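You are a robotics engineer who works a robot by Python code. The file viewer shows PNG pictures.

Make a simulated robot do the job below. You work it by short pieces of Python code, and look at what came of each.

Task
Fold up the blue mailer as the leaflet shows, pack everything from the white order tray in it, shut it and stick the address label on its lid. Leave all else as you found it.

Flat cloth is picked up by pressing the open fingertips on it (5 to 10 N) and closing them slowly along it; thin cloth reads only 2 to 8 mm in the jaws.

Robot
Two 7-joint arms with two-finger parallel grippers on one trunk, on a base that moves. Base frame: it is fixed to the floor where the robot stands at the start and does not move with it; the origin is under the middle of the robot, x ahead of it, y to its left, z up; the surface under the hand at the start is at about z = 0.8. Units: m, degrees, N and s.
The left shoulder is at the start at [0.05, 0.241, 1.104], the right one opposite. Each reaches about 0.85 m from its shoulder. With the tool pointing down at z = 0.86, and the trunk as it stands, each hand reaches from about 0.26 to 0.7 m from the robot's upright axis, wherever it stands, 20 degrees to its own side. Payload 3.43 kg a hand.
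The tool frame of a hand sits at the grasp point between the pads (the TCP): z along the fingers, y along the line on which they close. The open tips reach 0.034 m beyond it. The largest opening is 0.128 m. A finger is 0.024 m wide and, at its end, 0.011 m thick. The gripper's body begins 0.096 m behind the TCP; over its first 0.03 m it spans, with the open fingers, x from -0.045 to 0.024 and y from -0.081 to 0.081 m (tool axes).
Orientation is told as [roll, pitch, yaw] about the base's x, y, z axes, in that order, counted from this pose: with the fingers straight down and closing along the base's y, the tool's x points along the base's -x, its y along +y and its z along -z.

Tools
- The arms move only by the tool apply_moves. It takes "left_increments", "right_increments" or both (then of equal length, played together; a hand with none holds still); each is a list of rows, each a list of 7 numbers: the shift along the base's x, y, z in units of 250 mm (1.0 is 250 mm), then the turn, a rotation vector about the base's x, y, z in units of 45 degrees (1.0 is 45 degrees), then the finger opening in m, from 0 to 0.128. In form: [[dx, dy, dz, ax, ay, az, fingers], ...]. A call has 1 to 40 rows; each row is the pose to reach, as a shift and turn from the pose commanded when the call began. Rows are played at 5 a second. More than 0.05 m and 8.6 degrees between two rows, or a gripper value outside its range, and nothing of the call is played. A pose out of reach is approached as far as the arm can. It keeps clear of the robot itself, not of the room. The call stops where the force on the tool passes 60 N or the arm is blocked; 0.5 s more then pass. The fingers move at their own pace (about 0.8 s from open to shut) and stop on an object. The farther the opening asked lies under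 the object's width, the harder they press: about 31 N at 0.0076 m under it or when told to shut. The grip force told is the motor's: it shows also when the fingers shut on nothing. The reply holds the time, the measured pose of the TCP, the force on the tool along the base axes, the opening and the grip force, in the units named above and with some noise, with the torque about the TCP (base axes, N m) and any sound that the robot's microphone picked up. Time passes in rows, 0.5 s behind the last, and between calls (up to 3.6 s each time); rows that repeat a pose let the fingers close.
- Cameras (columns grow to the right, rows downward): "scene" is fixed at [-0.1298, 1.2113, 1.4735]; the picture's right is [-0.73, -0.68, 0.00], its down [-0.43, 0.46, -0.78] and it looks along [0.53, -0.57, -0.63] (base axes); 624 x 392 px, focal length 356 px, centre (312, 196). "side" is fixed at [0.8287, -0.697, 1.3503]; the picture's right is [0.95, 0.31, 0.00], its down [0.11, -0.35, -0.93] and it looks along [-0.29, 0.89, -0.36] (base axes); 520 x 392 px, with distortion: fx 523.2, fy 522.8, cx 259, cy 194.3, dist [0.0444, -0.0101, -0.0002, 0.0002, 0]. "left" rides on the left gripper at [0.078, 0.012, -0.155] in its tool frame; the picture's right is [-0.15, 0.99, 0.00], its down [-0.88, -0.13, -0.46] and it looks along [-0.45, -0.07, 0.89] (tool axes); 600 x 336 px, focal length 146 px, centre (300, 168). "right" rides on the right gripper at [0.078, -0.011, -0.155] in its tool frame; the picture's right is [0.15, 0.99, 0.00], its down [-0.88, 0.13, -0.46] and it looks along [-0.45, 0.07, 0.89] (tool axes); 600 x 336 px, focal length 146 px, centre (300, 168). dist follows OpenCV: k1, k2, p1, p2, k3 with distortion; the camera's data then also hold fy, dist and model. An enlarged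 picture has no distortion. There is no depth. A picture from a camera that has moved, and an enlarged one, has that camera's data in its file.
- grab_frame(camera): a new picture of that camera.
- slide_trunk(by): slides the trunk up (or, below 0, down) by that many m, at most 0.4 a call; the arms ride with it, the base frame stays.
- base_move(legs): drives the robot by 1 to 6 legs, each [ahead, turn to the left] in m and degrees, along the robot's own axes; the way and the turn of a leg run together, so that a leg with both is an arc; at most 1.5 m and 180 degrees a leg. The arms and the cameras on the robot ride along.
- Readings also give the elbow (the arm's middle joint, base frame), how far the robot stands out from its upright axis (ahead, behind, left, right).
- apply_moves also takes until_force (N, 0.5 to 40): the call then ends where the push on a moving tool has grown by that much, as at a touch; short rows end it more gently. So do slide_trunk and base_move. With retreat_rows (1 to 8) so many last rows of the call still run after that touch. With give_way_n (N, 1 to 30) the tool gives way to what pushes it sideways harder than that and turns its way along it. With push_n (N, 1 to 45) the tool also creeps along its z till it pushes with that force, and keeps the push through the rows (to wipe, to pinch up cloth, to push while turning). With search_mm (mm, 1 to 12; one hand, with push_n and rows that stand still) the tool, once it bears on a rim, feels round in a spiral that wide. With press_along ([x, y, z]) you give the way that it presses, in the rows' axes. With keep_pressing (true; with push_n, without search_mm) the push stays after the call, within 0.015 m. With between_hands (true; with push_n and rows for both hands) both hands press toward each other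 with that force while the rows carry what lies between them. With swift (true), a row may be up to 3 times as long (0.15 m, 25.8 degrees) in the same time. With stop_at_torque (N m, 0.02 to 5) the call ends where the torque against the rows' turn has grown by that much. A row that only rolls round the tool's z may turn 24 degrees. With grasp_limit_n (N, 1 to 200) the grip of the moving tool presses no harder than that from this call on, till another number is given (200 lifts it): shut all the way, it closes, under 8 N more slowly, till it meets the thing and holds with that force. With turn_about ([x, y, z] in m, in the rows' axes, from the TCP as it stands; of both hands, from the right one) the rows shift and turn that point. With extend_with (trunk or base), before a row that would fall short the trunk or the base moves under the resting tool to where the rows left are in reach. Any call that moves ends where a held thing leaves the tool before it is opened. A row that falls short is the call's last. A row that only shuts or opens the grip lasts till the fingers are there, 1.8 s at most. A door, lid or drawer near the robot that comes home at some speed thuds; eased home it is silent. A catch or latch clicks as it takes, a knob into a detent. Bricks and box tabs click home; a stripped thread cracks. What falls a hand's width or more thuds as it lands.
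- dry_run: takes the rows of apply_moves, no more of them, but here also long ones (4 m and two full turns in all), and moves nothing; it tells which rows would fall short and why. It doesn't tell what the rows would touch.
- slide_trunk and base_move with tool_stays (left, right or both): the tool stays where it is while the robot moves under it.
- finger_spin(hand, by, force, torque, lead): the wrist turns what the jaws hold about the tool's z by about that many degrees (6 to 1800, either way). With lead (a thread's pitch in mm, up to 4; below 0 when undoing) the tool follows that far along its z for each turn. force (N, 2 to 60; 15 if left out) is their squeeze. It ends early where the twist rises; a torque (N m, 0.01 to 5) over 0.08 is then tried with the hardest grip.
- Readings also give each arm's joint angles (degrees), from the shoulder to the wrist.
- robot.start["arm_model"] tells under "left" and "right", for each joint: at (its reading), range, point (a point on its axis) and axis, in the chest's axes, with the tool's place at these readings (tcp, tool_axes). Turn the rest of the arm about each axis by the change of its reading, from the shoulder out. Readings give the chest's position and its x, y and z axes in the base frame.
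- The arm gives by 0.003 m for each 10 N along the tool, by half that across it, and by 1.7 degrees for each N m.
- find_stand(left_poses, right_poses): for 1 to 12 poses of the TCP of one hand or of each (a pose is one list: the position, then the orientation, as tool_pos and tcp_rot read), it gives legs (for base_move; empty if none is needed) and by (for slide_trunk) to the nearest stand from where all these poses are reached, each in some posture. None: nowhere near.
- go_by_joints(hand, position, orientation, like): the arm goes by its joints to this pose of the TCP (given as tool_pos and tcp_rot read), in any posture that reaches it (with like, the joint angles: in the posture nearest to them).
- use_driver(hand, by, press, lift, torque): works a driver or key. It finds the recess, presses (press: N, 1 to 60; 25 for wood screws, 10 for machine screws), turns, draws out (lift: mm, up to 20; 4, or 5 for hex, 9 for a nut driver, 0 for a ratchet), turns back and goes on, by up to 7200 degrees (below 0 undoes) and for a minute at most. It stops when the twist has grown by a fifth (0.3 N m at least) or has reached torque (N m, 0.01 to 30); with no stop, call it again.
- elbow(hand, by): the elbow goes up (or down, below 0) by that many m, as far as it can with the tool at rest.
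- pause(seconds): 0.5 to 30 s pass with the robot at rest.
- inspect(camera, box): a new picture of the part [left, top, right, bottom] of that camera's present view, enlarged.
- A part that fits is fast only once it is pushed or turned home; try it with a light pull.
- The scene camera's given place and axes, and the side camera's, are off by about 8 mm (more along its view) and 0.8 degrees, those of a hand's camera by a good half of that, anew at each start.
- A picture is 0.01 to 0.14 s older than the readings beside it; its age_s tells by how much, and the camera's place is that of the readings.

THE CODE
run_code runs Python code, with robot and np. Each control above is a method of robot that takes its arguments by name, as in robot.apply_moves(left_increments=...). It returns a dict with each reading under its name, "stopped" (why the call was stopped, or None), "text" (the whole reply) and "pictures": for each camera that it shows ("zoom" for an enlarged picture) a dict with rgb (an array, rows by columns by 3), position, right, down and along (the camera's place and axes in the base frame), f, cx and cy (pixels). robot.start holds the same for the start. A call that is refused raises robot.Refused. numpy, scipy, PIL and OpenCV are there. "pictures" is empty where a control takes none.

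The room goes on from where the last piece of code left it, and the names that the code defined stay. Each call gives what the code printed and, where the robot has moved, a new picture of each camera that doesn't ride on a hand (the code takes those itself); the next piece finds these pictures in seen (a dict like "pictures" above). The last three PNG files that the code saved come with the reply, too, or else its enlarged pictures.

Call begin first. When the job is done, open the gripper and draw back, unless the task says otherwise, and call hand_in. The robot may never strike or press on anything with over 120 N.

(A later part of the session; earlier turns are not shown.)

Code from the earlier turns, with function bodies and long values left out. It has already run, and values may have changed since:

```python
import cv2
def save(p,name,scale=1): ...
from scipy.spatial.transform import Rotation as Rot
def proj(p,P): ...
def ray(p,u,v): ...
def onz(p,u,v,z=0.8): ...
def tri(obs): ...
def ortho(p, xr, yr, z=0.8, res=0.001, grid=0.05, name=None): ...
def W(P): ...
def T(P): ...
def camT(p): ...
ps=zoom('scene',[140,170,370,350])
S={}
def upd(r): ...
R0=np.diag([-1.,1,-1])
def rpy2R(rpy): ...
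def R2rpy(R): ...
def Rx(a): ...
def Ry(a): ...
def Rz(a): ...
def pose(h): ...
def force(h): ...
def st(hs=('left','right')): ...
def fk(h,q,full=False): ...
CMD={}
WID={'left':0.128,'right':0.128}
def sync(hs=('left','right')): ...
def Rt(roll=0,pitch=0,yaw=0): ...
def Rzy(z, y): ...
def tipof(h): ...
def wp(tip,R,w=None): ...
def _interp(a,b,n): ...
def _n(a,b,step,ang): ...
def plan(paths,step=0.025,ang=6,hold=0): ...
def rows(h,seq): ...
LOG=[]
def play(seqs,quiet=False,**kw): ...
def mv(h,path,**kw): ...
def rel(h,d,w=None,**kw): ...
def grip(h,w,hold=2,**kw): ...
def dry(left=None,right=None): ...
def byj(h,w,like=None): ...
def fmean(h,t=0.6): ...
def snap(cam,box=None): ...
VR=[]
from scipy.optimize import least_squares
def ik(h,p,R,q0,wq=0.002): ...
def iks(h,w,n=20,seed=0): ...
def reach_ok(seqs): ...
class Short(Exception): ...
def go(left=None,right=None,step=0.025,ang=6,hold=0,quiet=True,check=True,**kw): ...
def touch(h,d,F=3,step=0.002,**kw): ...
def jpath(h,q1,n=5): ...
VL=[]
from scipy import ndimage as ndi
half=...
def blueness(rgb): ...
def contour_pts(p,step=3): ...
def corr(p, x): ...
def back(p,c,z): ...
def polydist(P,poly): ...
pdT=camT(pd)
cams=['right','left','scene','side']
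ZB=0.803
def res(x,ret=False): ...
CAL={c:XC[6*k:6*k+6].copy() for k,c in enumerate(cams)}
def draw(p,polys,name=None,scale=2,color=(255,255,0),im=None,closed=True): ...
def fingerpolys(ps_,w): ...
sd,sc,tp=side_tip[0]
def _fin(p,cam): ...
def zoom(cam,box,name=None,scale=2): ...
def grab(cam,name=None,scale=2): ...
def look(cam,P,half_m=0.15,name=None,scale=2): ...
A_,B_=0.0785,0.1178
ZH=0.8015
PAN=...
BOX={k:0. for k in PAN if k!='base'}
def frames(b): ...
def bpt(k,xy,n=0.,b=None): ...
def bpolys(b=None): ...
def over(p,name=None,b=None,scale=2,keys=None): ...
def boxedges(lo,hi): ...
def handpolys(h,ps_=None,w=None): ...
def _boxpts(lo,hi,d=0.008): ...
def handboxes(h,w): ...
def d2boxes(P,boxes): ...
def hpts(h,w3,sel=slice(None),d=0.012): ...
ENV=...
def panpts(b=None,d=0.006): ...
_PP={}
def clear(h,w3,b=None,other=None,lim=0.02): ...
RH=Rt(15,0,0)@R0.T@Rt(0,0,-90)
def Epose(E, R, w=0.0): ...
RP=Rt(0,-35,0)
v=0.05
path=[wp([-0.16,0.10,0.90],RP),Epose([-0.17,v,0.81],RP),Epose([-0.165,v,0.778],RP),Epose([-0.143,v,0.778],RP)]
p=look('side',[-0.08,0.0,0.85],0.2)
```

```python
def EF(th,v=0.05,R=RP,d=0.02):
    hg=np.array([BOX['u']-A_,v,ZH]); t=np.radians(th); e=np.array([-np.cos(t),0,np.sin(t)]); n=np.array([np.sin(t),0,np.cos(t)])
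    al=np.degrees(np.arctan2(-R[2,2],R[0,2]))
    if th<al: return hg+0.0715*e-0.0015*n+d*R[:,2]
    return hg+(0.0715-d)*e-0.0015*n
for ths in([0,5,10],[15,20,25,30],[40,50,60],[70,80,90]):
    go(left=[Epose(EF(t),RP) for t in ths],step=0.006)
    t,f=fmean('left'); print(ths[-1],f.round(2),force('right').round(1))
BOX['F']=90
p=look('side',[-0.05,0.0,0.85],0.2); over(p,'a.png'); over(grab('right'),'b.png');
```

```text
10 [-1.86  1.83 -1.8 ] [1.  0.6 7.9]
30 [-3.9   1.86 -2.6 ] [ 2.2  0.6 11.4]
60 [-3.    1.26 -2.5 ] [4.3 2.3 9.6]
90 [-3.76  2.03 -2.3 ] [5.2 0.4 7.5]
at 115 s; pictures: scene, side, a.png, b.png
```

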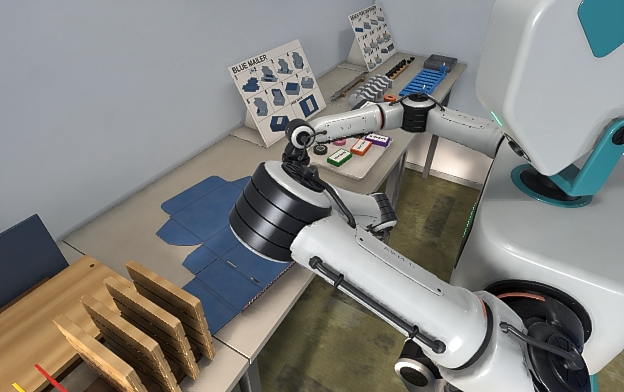

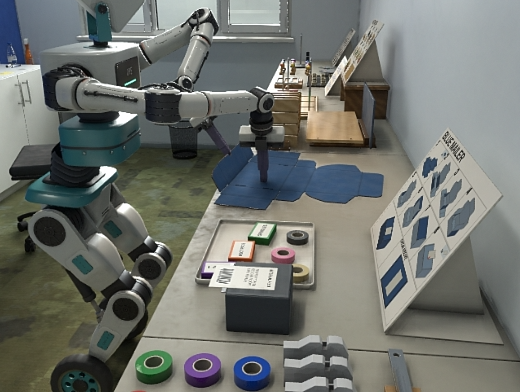

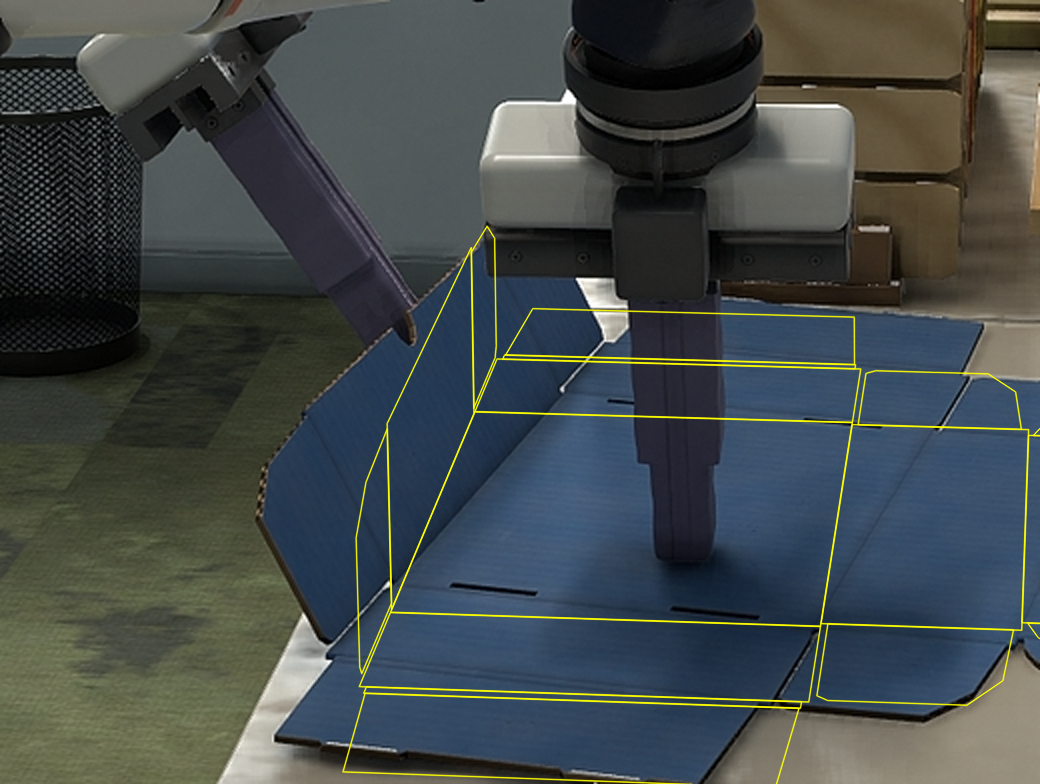

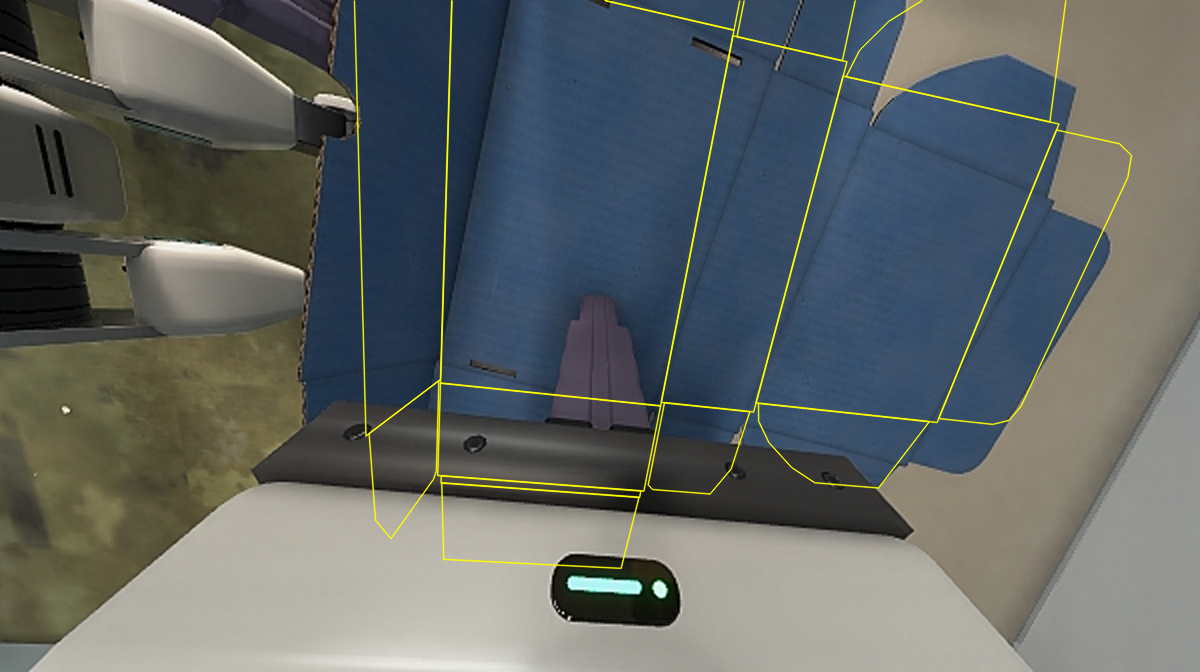

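```python
def edgepts(p,maxn=700):
    f=p['rgb'].astype(float); b=blueness(p['rgb']); m=(b>0.09)&(f[...,1]>f[...,0]*1.13)
    m=ndi.binary_opening(m,iterations=1)
    lab,n=ndi.label(m); sz=np.bincount(lab.ravel()); m=(sz[lab]>150)&(lab>0)
    near=ndi.binary_dilation(m,iterations=2)
    pur=ndi.binary_dilation(ndi.binary_opening((f[...,2]>f[...,1]*1.1)&(f[...,0]>f[...,1]*0.9),iterations=2),iterations=5)
    g=np.log(ndi.gaussian_filter(f,(0.9,0.9,0))+10); g=((g-np.log(10))*75).clip(0,255).astype(np.uint8)
    e=cv2.Canny(g,14,30,L2gradient=True)>0
    yy,xx=np.nonzero(e&near&~pur); c=np.c_[xx,yy]+0.5
    H,Wd=m.shape; c=c[(c[:,0]>3)&(c[:,0]<Wd-3)&(c[:,1]>3)&(c[:,1]<H-3)]
    if len(c)>maxn: c=c[np.random.default_rng(0).choice(len(c),maxn,replace=False)]
    return c
SLOTS=[[(a*0.025,s*0.112),(a*0.057,s*0.112)] for a in(1,-1) for s in(1,-1)]
def msegs(b):
    P=bpolys(b); A=np.vstack(list(P.values())); B=np.vstack([np.roll(v,-1,0) for v in P.values()])
    R,t=frames(b)['base']; sl=np.array([[R@np.array([*c,0])+t for c in s] for s in SLOTS])
    return np.vstack([A,sl[:,0]]),np.vstack([B,sl[:,1]])
def segd(c,A,B):
    D=B-A; t=np.clip(((c[:,None]-A)*D).sum(-1)/((D*D).sum(-1)+1e-9),0,1)
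    return np.linalg.norm(c[:,None]-(A+t[...,None]*D),axis=-1).min(1)
def _sc(k): return 0.001 if k in('u','v','z') else 0.5 if k=='yaw' else 1.0
def autofit(pics,free,scales=(8,4,2),b=None):
    b=BOX if b is None else b
    E=[edgepts(p) for p in pics]; sc=np.array([_sc(k) for k in free]); x=np.array([b[k] for k in free])/sc; x00=x.copy()
    mm=[1000*((np.array([b['u'],b['v'],0.83])-p['position'])@p['along'])/p['f'] for p in pics]
    def f(x):
        bb=dict(b); bb.update(zip(free,x*sc)); A,B=msegs(bb); out=[]
        for p,c,k in zip(pics,E,mm):
            ok=(((A-p['position'])@p['along'])>0.02)&(((B-p['position'])@p['along'])>0.02)
            out.append(segd(c,proj(p,A[ok]),proj(p,B[ok]))*k)
        return np.concatenate(out+[(x-x00)*0.02])
    for s in scales: x=least_squares(f,x,loss='cauchy',f_scale=s,diff_step=None,max_nfev=25).x
    b.update(zip(free,map(float,x*sc))); print({k:round(b[k],4 if k in('u','v','z') else 1) for k in free},'med mm %.1f'%np.median(f(x)[:-len(free)]))
def ptfit(obs,free,b=None,scale=2):
    b=BOX if b is None else b; sc=np.array([_sc(k) for k in free]); x0=np.array([b[k] for k in free])/sc
    def f(x):
        bb=dict(b); bb.update(zip(free,x*sc)); return np.concatenate([proj(p,bpt(k,xy,0,bb))-np.array(uv)/scale for p,uv,k,xy in obs]+[(x-x0)*0.003])
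    s=least_squares(f,x0); b.update(zip(free,map(float,s.x*sc))); print({k:round(b[k],4 if k in('u','v','z') else 1) for k in free},'res px',np.abs(s.fun[:-len(free)]).max().round(1))
def views(P=None,half_m=0.25):
    P=[BOX['u']+0.03,BOX['v'],0.86] if P is None else P
    return [look('side',P,half_m),look('scene',P,half_m*1.3)]
BOX.update(yaw=-10,u=0.008,v=0.006,F=70)
V=views()+[grab('right')]; autofit(V,['u','v','yaw','F']); Fheld=BOX['F']
rel('left',[-0.045,0,0.0],step=0.008); print(fmean('left'))
V=views()+[grab('right')]; BOX['F']=45; autofit(V,['u','v','yaw','F'])
over(V[0],'a.png'); over(V[1],'b.png'); over(V[2],'c.png');
```

```text
{'u': 0.0085, 'v': 0.0049, 'yaw': -8.7, 'F': 66.4} med mm 2.0
(array([-0.14109069,  0.05079751,  0.84791501]), array([-0.18162575, -0.37015144, -0.1       ]))
{'u': 0.0092, 'v': 0.0038, 'yaw': -8.2, 'F': 36.0} med mm 1.6
at 118 s; pictures: scene, side, a.png, b.png, c.png
```

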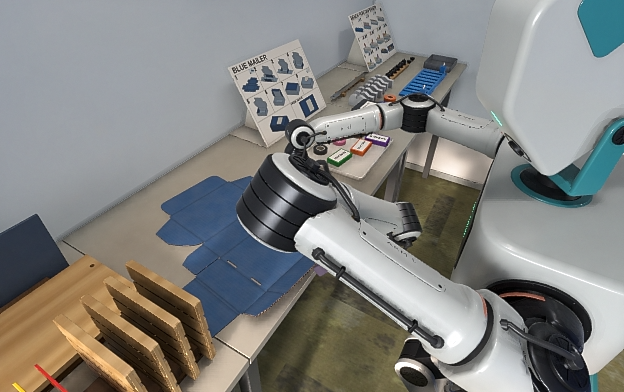

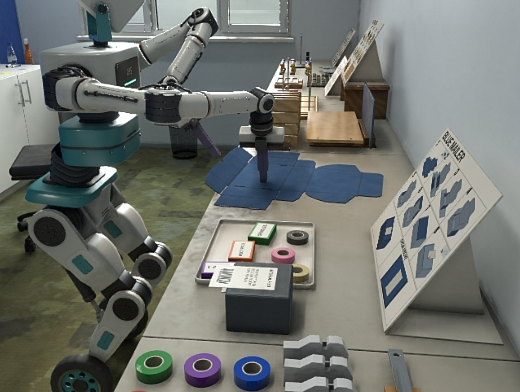

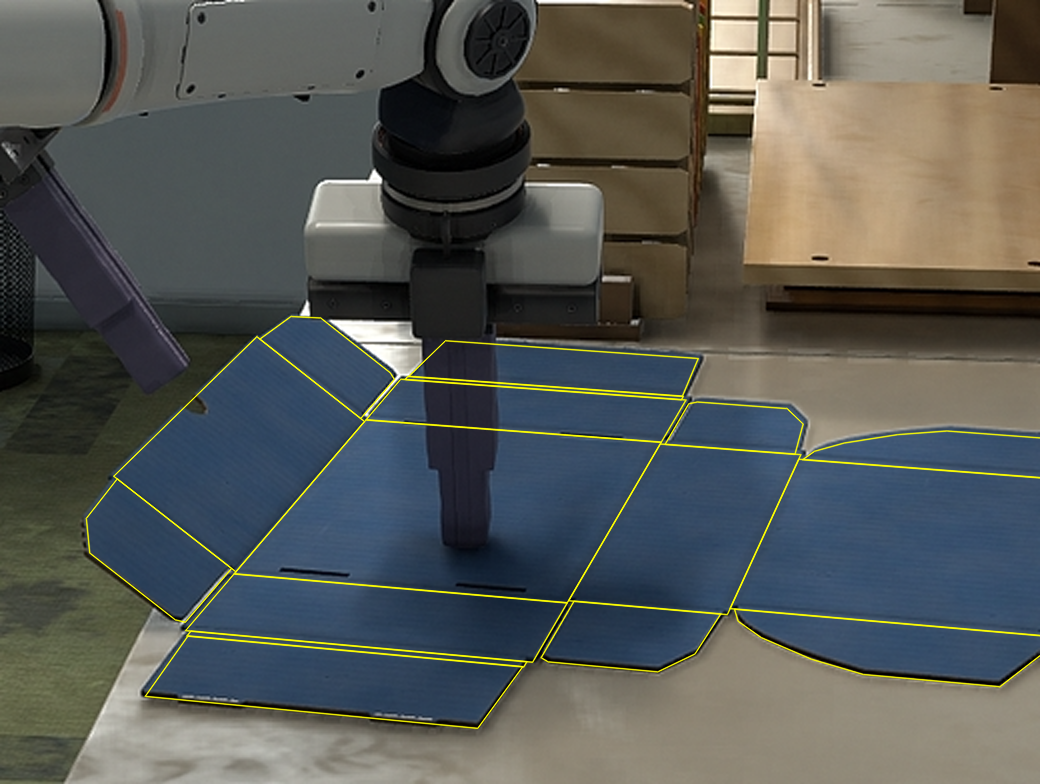

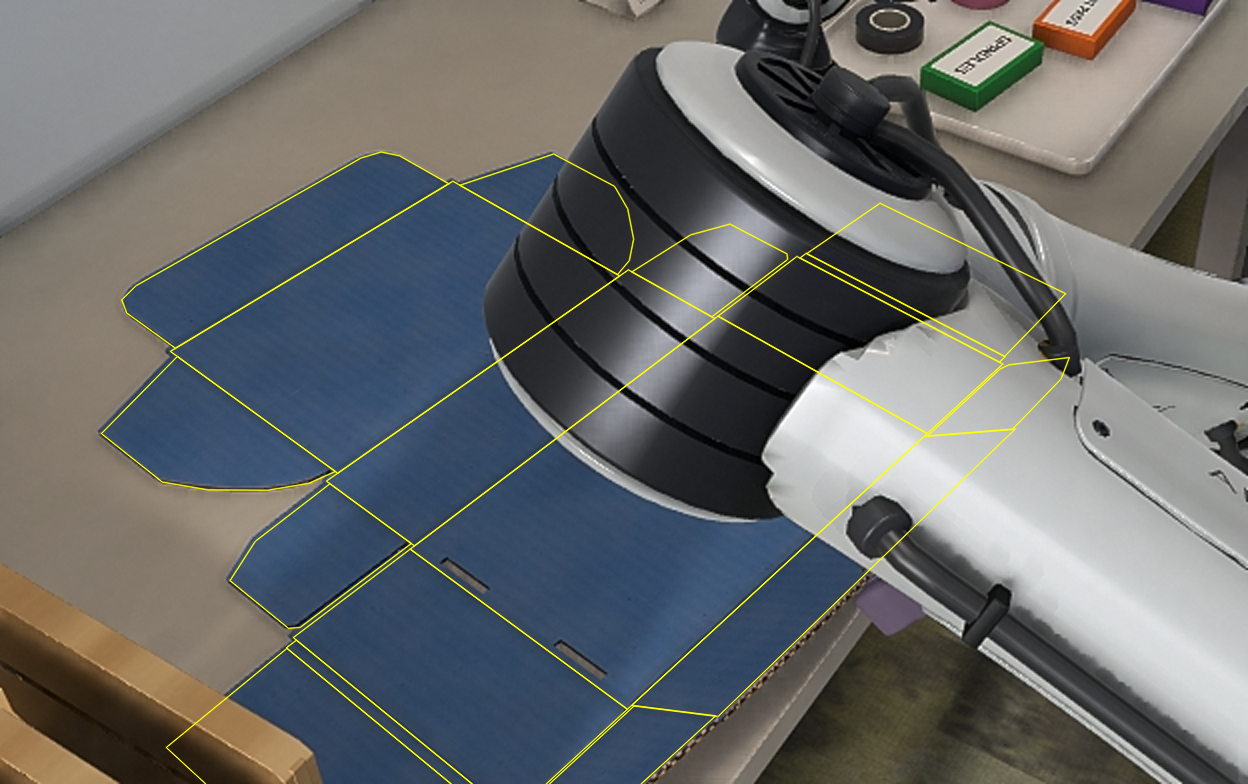

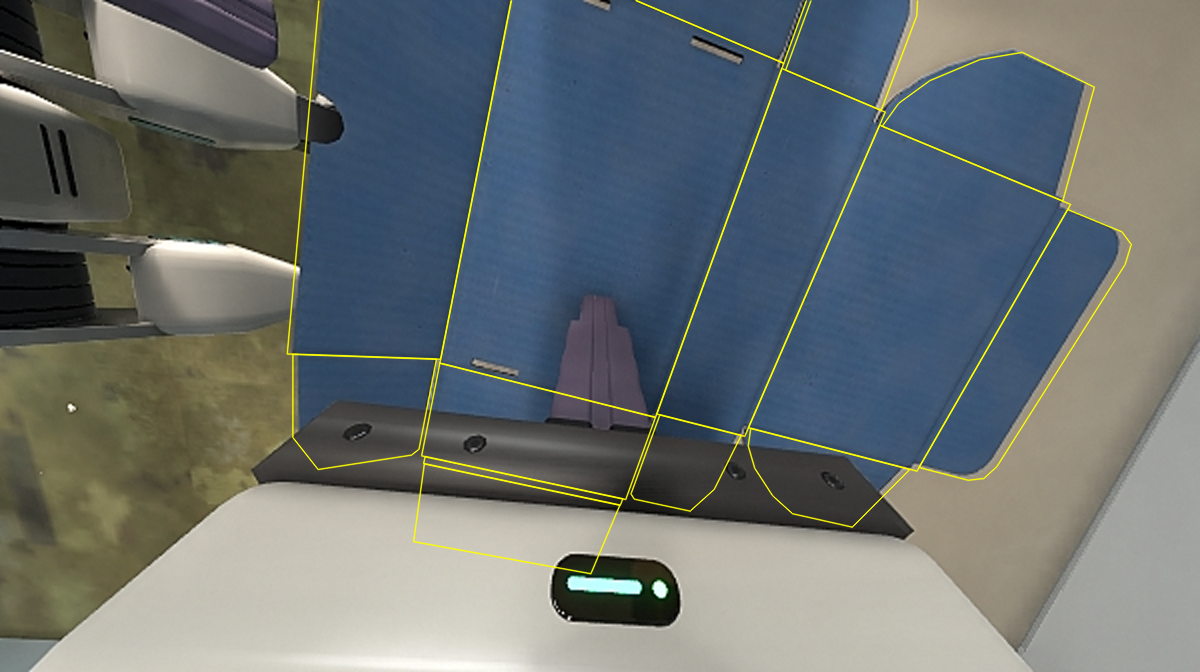

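```python
def corr(p,x):
    C=np.stack([p['right'],p['down'],p['along']],1); U,_,Vt=np.linalg.svd(C); C=U@Vt; q=dict(p); q['raw']=p
    q['position']=np.array(p['position'])+C@x[:3]; C2=C@Rot.from_rotvec(x[3:6]).as_matrix()
    q['right'],q['down'],q['along']=C2.T
    if len(x)>6:
        q['f']=p['f']*(1+x[6])
        if 'fy' in p: q['fy']=p['fy']*(1+x[6])
    return q
def raw(cam,box=None):
    p=camT(robot.grab_frame(camera=cam)['pictures'][cam] if box is None else robot.inspect(camera=cam,box=box)['pictures']['zoom']); p['cam']=cam; return p
V2=[raw('right',[280,0,600,240]),raw('side',[190,130,390,230]),raw('scene',[140,160,370,350])]
allv=VR+VL+[ps,pdT]+V2; CP=[contour_pts(p) for p in allv]; grp=[0]*14+[1]*3
def blankpts(q,c,bx): return (back(q,c,ZB)[:,:2]-bx[:2])@Rz(np.degrees(bx[2]))[:2,:2]
b1=np.array([0.009,0.004,np.radians(-8.3)]); b0=np.array([-0.0055,0.0023,0.004])
poly0=np.vstack([half,(half*[1,-1])[::-1]])
for i,p in enumerate(allv):
    Q=blankpts(corr(p,CAL[p['cam']]),CP[i],[b0,b1][grp[i]]); ok=np.abs(polydist(Q,poly0))<0.012
    if grp[i]: ok&=Q[:,0]>-0.06
    CP[i]=CP[i][ok]
def res(x,ret=False):
    out=[]; bias=x[35:39]; poly=poly0*x[34]
    for p,c,g in zip(allv,CP,grp):
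        k=cams.index(p['cam']); q=corr(p,x[7*k:7*k+7]); out.append((polydist(blankpts(q,c,x[28+3*g:31+3*g]),poly)-bias[k])*1000*(0.4 if k==3 else 1))
    if ret: return out
    pr=[x[7*k:7*k+7]/np.array([s,s,s*1.5,a,a,a,0.02])*4 for k,(s,a) in enumerate([(0.003,0.006),(0.003,0.006),(0.006,0.01),(0.006,0.01)])]
    return np.concatenate(out+pr+[bias*3000])
x0=np.zeros(39); x0[28:31]=b0; x0[31:34]=b1; x0[34]=1
s=least_squares(res,x0,loss='soft_l1',f_scale=1.0,x_scale=0.001); X2=s.x
for k in range(4): print(cams[k],(X2[7*k:7*k+3]*1000).round(1),np.degrees(X2[7*k+3:7*k+6]).round(2),X2[7*k+6].round(4))
print(X2[28:].round(4)); print([round(float(np.median(np.abs(o))),2) for o in res(X2,True)])
CAL2={c:X2[7*k:7*k+7].copy() for k,c in enumerate(cams)}
a=draw(corr(VR[0],CAL2['right']),fingerpolys(VR[0]['tool'],0.128)); b=draw(corr(VL[0],CAL2['left']),fingerpolys(VL[0]['tool'],0.128))
save(np.vstack([a[350:],b[350:]]),'a.png')
draw(corr(sc,CAL2['scene']),fingerpolys(tp,0),'b.png') if isinstance(sc,dict) else None
```

```text
right [-0.7 -0.8  6.4] [ 0.05  0.74 -0.22] 0.0085
left [-5.3  1.1  7.4] [-0.37  0.92  0.05] -0.0138
scene [ 2.8  4.2 10.2] [ 0.23  0.25 -0.27] -0.0248
side [-0.4 -6.9 -0.6] [-0.03  0.1   0.06] -0.0008
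[-6.6000e-03  2.2000e-03  5.4000e-03  7.0000e-03  5.0000e-03 -1.3970e-01
  1.0089e+00 -3.0000e-04 -1.6000e-03 -8.0000e-04 -4.0000e-04]
[1.41, 0.71, 0.77, 1.05, 0.52, 1.3, 1.35, 0.71, 0.87, 2.01, 0.85, 0.73, 0.67, 0.49, 0.98, 0.51, 1.09]
at 118 s; pictures: a.png, b.png
```

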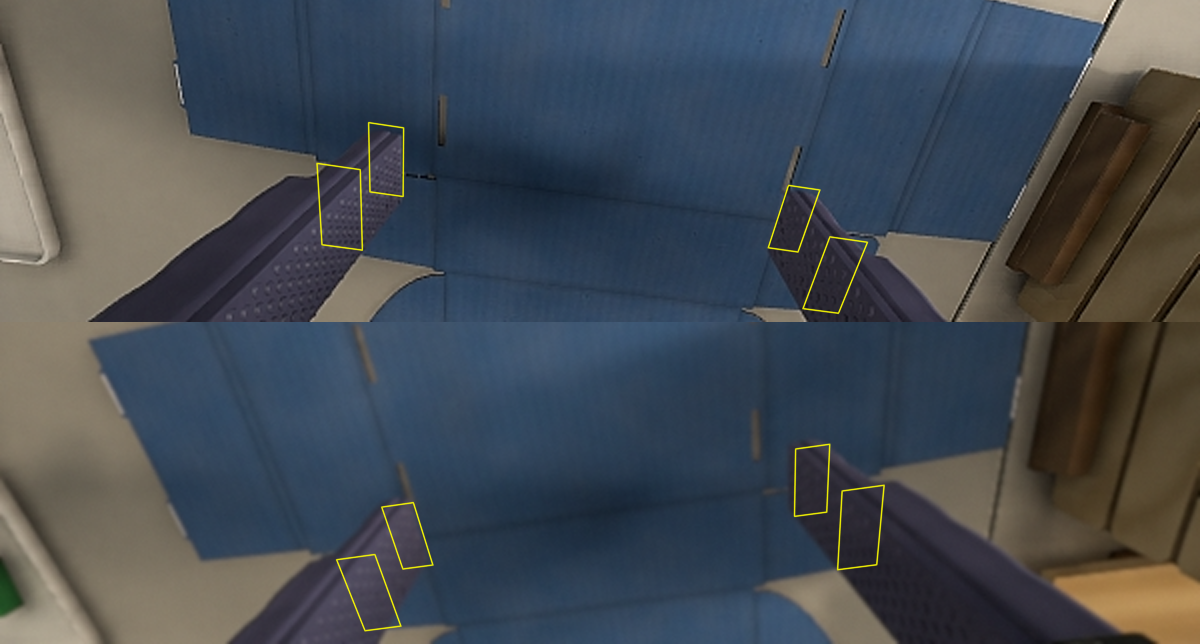

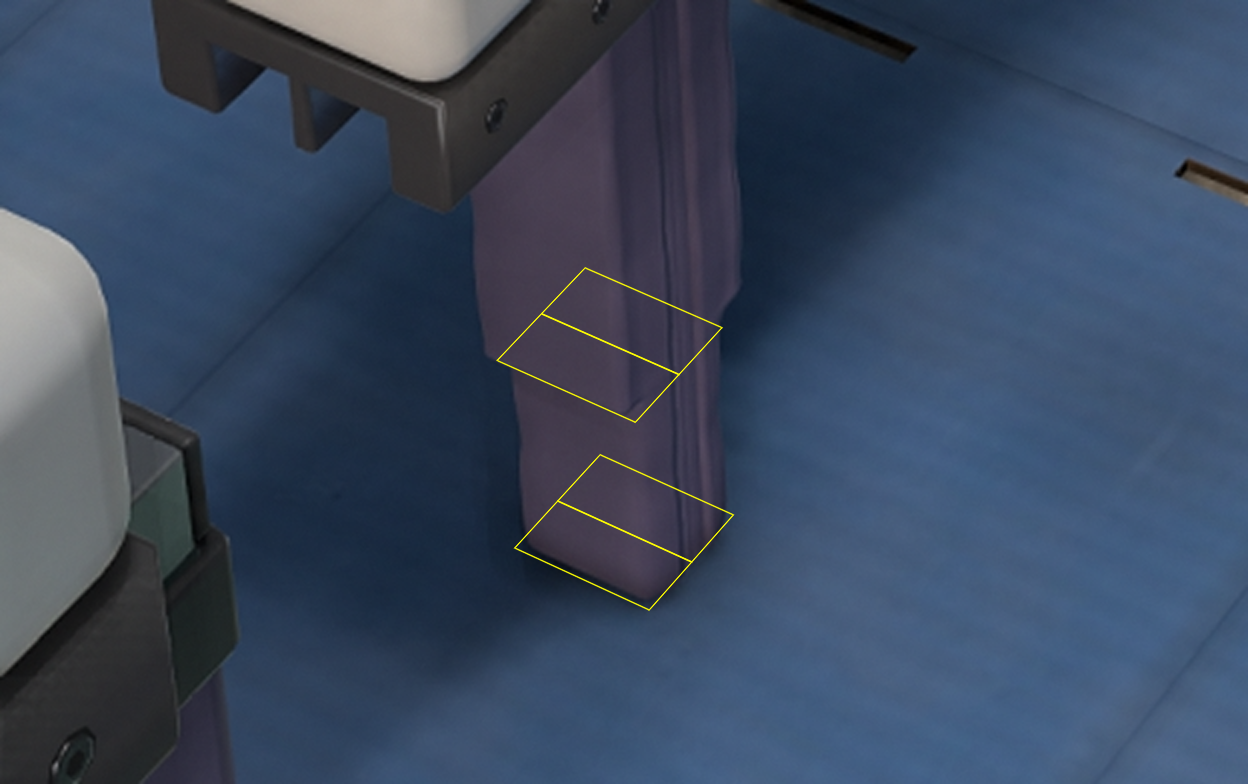

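```python
CAL=CAL2
BOX.update(u=0.007,v=0.005,yaw=-8.0)
rel('right',[0,0,0.05])
RH=Rt(0,0,-170)
go(right=[wp([0.02,-0.03,0.87],Rt(0,0,-120),0.06),wp(bpt('base',(0.015,0))+[0,0,0.06],Rt(0,0,-188),0.125)],hold=3)
go(right=wp(bpt('base',(0.015,0))+[0,0,0.012],Rt(0,0,-188)))
touch('right',[0,0,-0.02],4); rel('right',[0,0,-0.004]); print(fmean('right'))
z=tipof('right')[2]
go(right=wp([0.015,-0.03,z],Rt(0,0,-180)),step=0.004,ang=1); print(fmean('right'))
BOX.update(u=0,v=-0.03,yaw=0)
V=views()+[grab('right')]; autofit(V,['u','v','yaw','F'])
over(V[0],'a.png'); over(V[2],'c.png'); st()
```

```text
touch tip [0.0233 0.0011 0.8023] F [ 0.4 -0.5  1. ]
(array([0.02344232, 0.00118459, 0.80210052]), array([-0.50295353, -0.91489767,  7.        ]))
(array([ 0.01313123, -0.0292651 ,  0.80350047]), array([0.16782587, 2.21400869, 7.5       ]))
{'u': 0.0053, 'v': -0.0093, 'yaw': -6.2, 'F': 35.0} med mm 1.4
left tcp [-0.1606  0.0508  0.8758] tip [-0.1412  0.0509  0.8479] rpy [  0.2 -34.9   0. ] F [0.5 0.6 0.5] M [-0.02 -0.01  0.  ] w 0.0 g 24.0 q [119, 10, -121, 133, -117, 72, -51]
right tcp [ 0.013  -0.0293  0.8375] tip [ 0.0131 -0.0293  0.8035] rpy [   0.     0.3 -179.9] F [0.2 2.2 7.5] M [-0.08  0.05 -0.11] w 0.1253 g 0.0 q [92, 6, -101, 59, -82, 82, 52]
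at 130 s; pictures: scene, side, a.png, c.png
```

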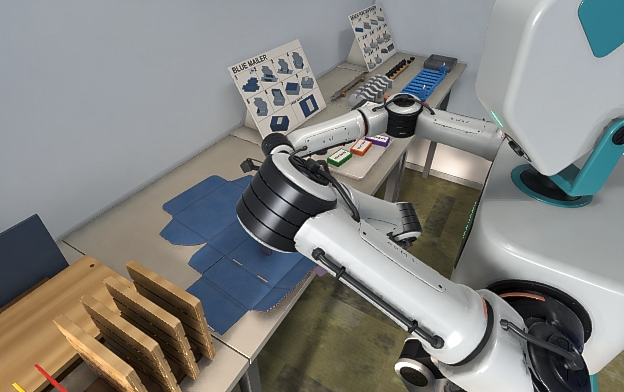

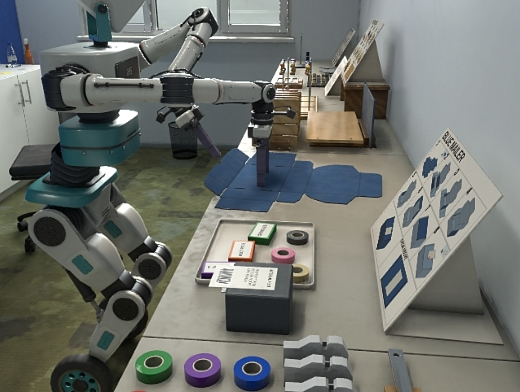

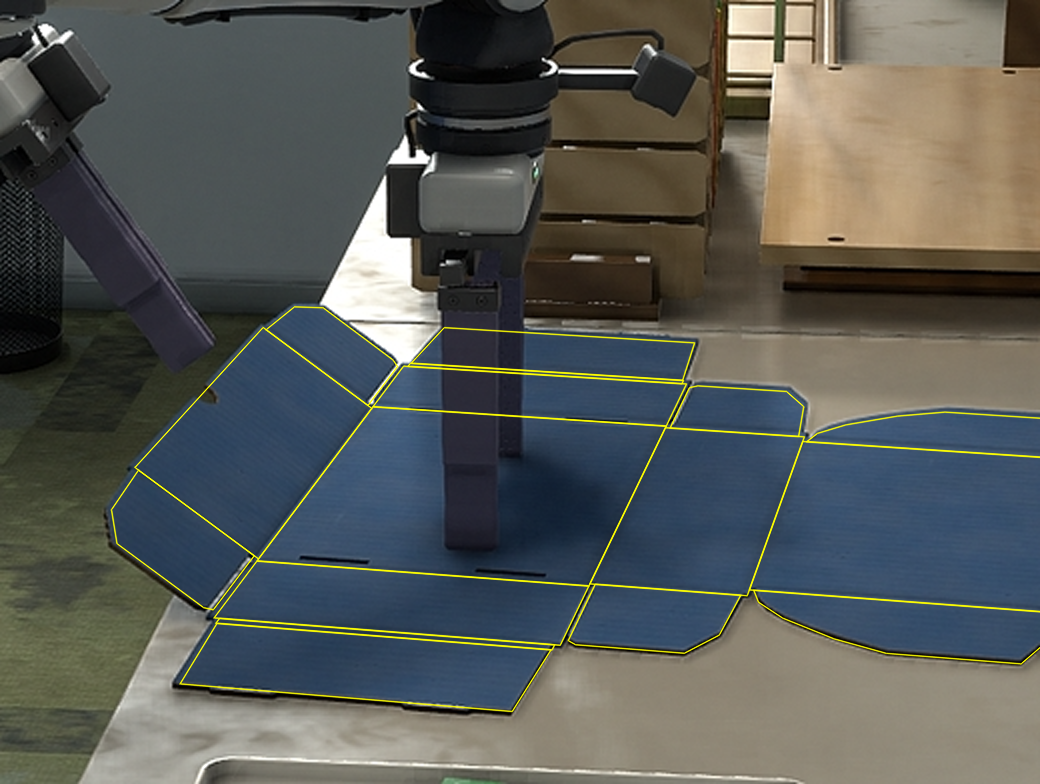

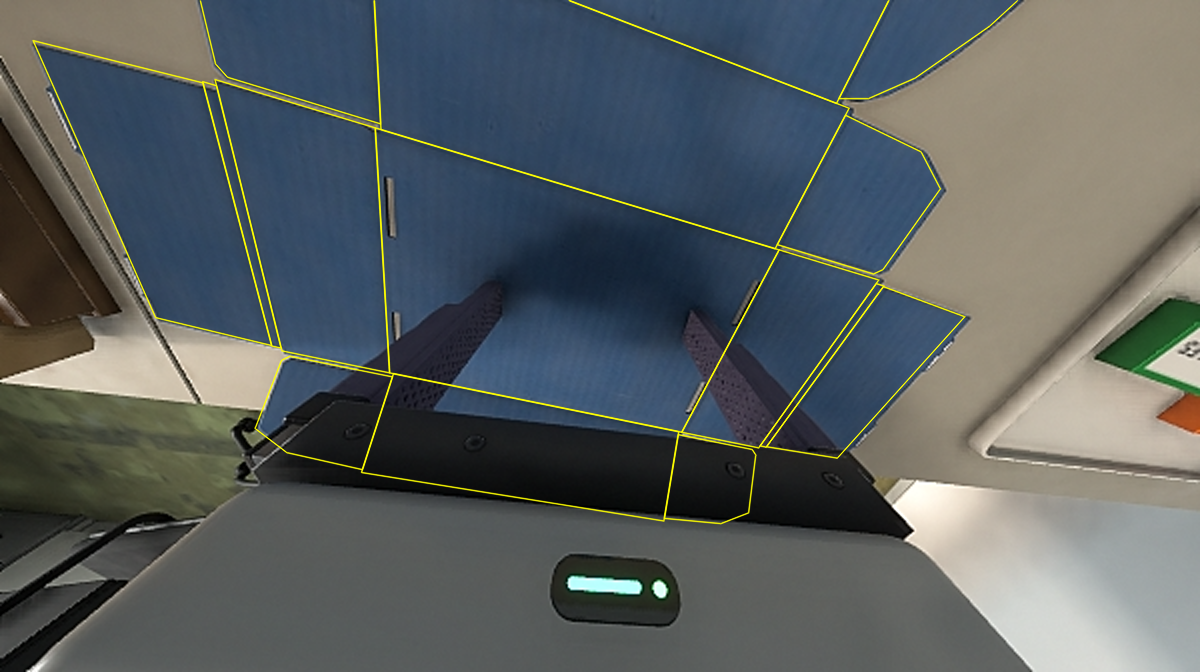

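```python
def Bp(p): p=np.array(p,float); return Rz(BOX['yaw'])@p+[BOX['u'],BOX['v'],0]
def BR(R): return Rz(BOX['yaw'])@R
def toB(p): return Rz(-BOX['yaw'])@(np.array(p)-[BOX['u'],BOX['v'],0])
def Bw(w): return (Bp(w[0]),BR(w[1]),w[2])
def EF(th,v=0.0,R=Rt(0,-35,0),d=0.02):
    hg=np.array([-A_,v,ZH]); t=np.radians(th); e=np.array([-np.cos(t),0,np.sin(t)]); n=np.array([np.sin(t),0,np.cos(t)])
    al=np.degrees(np.arctan2(-R[2,2],R[0,2]))
    E=hg+0.0715*e-0.0015*n+d*R[:,2] if th<al else hg+(0.0715-d)*e-0.0015*n
    return Bw(Epose(E,R))
rel('right',[0,0,-0.004]); print(fmean('right'))
w0=EF(25,0.025); print(clear('left',w0),clear('left',EF(120,0.025),dict(BOX,F=120)))
go(left=[(w0[0]+[-0.03,0,0.02],w0[1],0),(w0[0]+[-0.02,0,0.0],w0[1],0),w0],step=0.012)
go(left=[EF(t,0.025) for t in range(30,116,5)],step=0.006); print(fmean('left'),force('right').round(1))
BOX['F']=112
V=views()+[grab('right')]; autofit(V,['u','v','yaw','F']); over(V[0],'a.png')
go(left=[EF(t,0.025) for t in range(110,64,-5)],step=0.008)
BOX['F']=83
V=views()+[grab('right')]; autofit(V,['u','v','yaw','F']); over(V[0],'b.png');
```

```text
!! right off by 0.0095, 0.3 deg
(array([ 0.01316966, -0.02928617,  0.80350021]), array([-0.90083575,  1.52266048, 13.7       ]))
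{'table': 16, 'F.f': 13} {'hand': 45, 'F.f': 2}
(array([-0.06175433,  0.02248121,  0.84504883]), array([-3.88327115,  0.01432395,  1.6       ])) [ 1.3  1.1 13.1]
{'u': 0.0106, 'v': -0.0099, 'yaw': -7.3, 'F': 105.7} med mm 1.6
{'u': 0.01, 'v': -0.0095, 'yaw': -7.4, 'F': 69.3} med mm 1.5
at 141 s; pictures: scene, side, a.png, b.png
```

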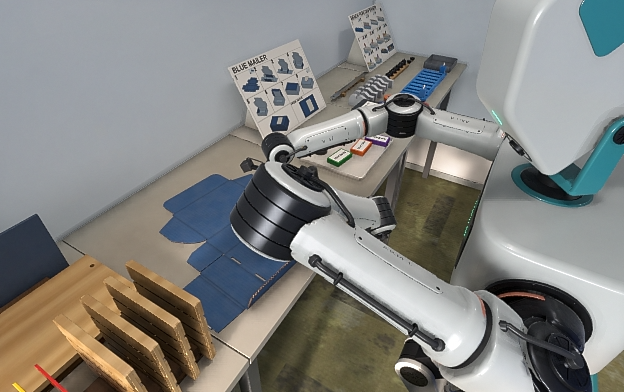

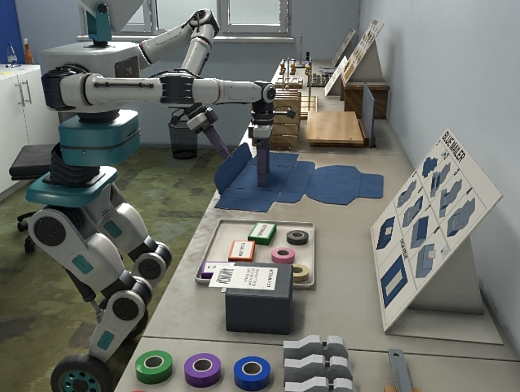

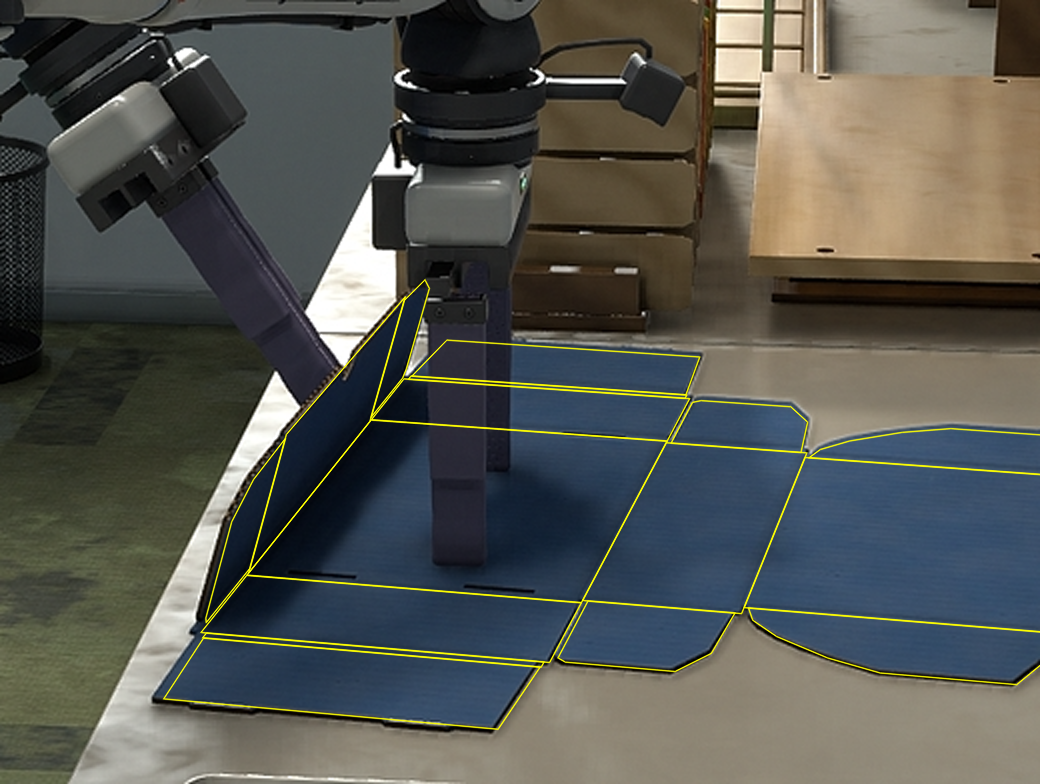

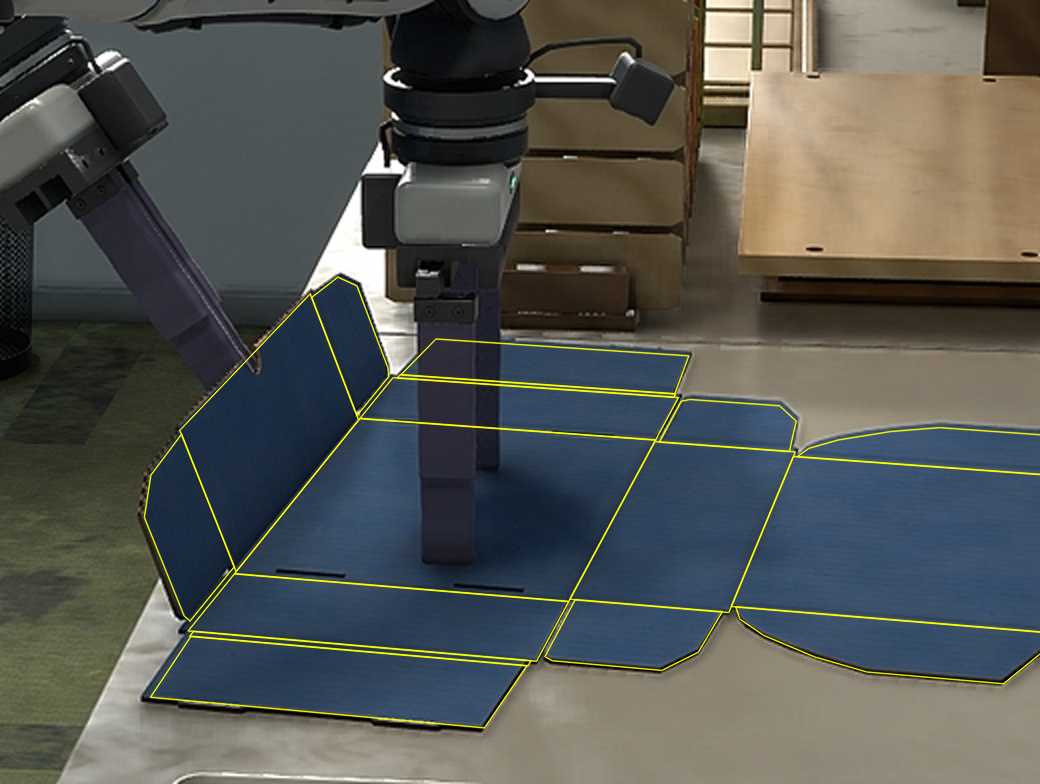

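```python
def play(seqs,quiet=False,**kw):
    N=len(next(iter(seqs.values())))
    for i in range(0,N,40):
        ch={h:s[i:i+40] for h,s in seqs.items()}
        r=upd(robot.apply_moves(**{h+'_increments':rows(h,s) for h,s in ch.items()},**kw)); LOG.append(r['text'])
        if i+40<N and not r['stopped']:
            extra=[l for l in r['text'].split('\n') if not l.startswith(('clock','left_','right_','trunk travel','robot x','stands out','chest ','right joints allow','left joints allow'))]
            if extra: print('  >>',' | '.join(extra))
        for h,s in ch.items():
            WID[h]=s[-1][2]; pm,Rm=pose(h)
            off=np.linalg.norm(pm-s[-1][0]); offa=np.degrees(Rot.from_matrix(Rm@s[-1][1].T).magnitude())
            if r['stopped'] or 'push_n' in kw or 'give_way_n' in kw:
                if np.linalg.norm(s[-1][0]-CMD[h][0])>1e-6 or len(ch)==1: CMD[h]=(pm,Rm)
            elif off>0.004+0.0009*np.linalg.norm(force(h)) or offa>4:
                print('  !! %s off by %.4f, %.1f deg'%(h,off,offa)); CMD[h]=(pm,Rm)
            else: CMD[h]=s[-1][:2]
        if r['stopped']: return r
    return r
CMD['right']=(CMD['right'][0]-[0,0,0.0093],CMD['right'][1])
rel('right',[0,0,-0.003]); print(fmean('right'))
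go(left=[EF(t,0.025) for t in range(75,131,5)],step=0.01); print(force('left').round(1),force('right').round(1))
BOX['F']=125
V=views()+[grab('right')]; autofit(V,['u','v','yaw','F']); over(V[0],'a.png')
go(left=[EF(t,0.025) for t in range(125,74,-5)],step=0.01)
BOX['F']=86
V=views()+[grab('right')]; autofit(V,['u','v','yaw','F']); over(V[0],'b.png');
```

```text
(array([ 0.01419976, -0.03000554,  0.80290047]), array([-0.52378437,  0.41910611, 19.1       ]))
[-5.1  1.4  3.1] [ 1.6  0.2 17.6]
{'u': 0.0107, 'v': -0.0098, 'yaw': -7.3, 'F': 125.2} med mm 1.5
{'u': 0.0104, 'v': -0.0097, 'yaw': -7.3, 'F': 80.9} med mm 1.4
at 147 s; pictures: scene, side, a.png, b.png
```

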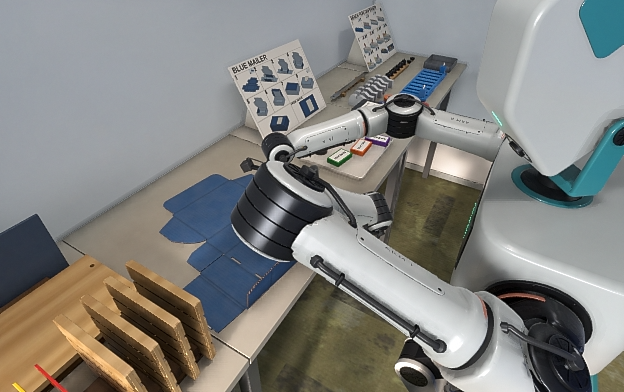

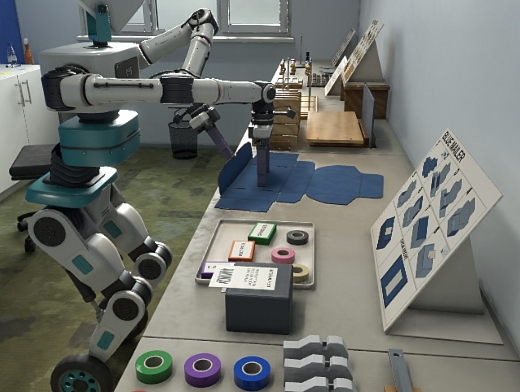

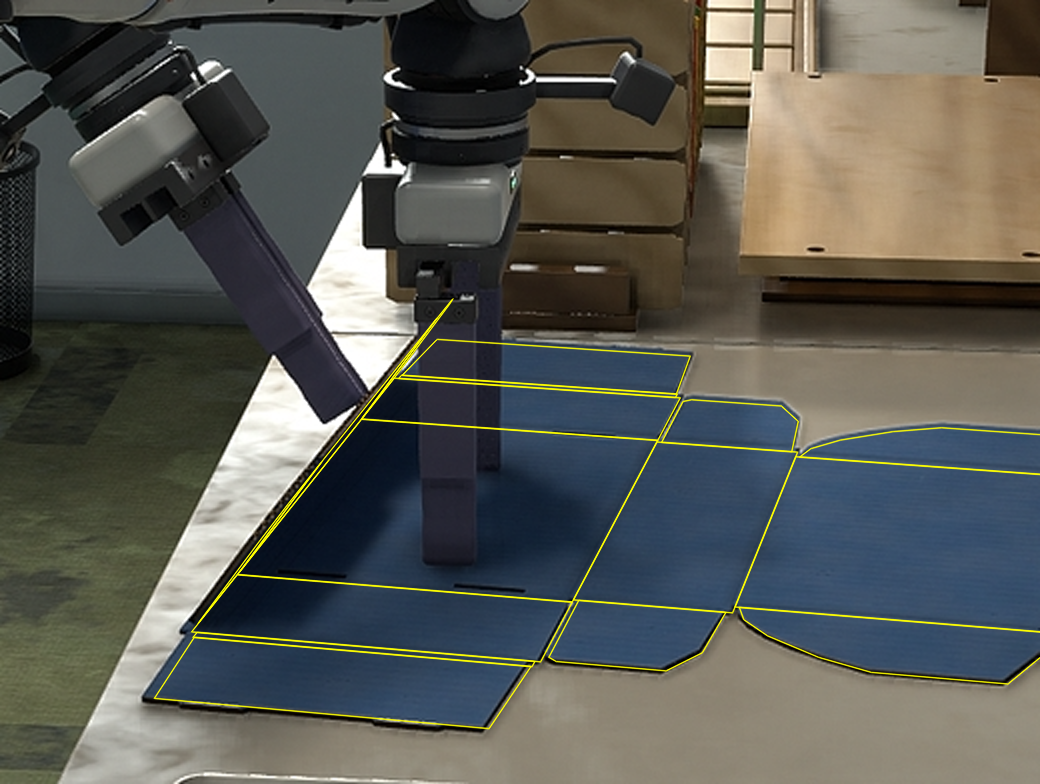

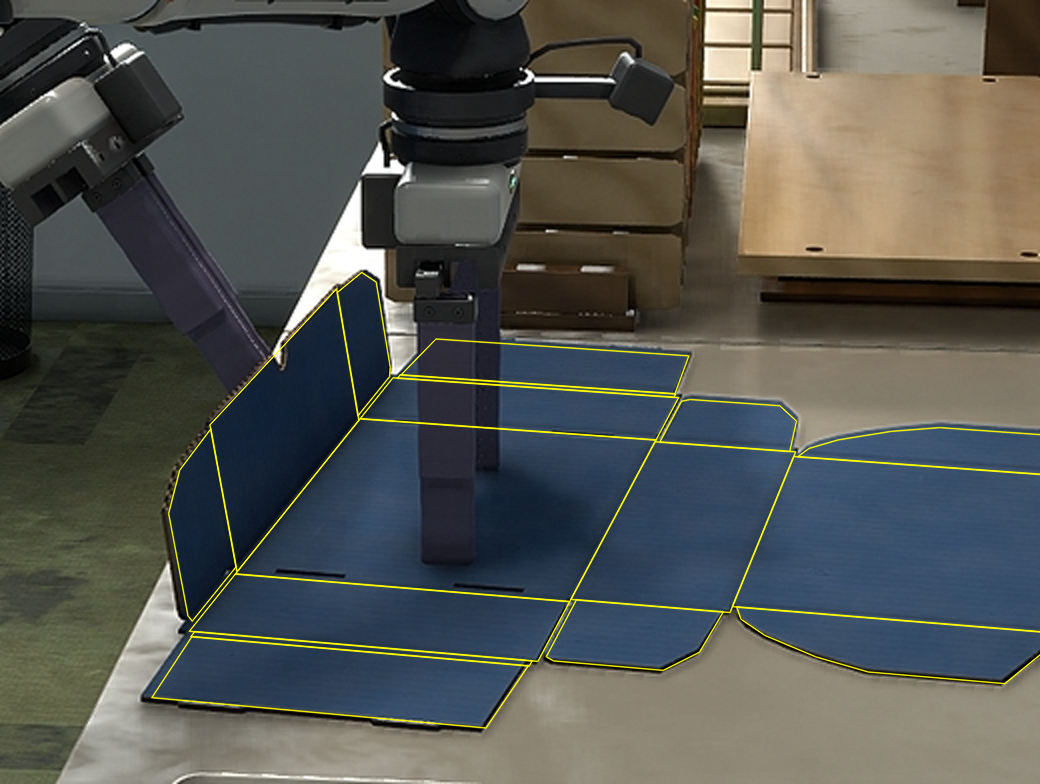

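```python
print(clear('left',EF(142,0.025),dict(BOX,F=138)))
go(left=[EF(t,0.025) for t in list(range(85,141,5))+[142]],step=0.01); print(fmean('left',1.0),force('right').round(1))
BOX['F']=137
V=views()+[grab('right')]; autofit(V,['u','v','yaw','F']); over(V[0],'a.png')
go(left=[EF(t,0.025) for t in range(135,74,-5)],step=0.01)
BOX['F']=88
V=views()+[grab('right')]; autofit(V,['u','v','yaw','F']); over(V[0],'b.png')
upd(robot.pause(seconds=10)); V=views()+[grab('right')]; autofit(V,['u','v','yaw','F'])
```

```text
{'hand': 24, 'base.f': 19, 'F.f': 0}
(array([-0.03758176,  0.02154575,  0.83004887]), array([-5.83167565,  2.37519665,  5.7       ])) [ 1.8  0.7 16.8]
{'u': 0.0106, 'v': -0.0099, 'yaw': -7.3, 'F': 163.6} med mm 1.8
{'u': 0.0105, 'v': -0.01, 'yaw': -7.3, 'F': 96.9} med mm 1.5
{'u': 0.0104, 'v': -0.0097, 'yaw': -7.3, 'F': 97.1} med mm 1.6
at 165 s; pictures: scene, side, a.png, b.png
```

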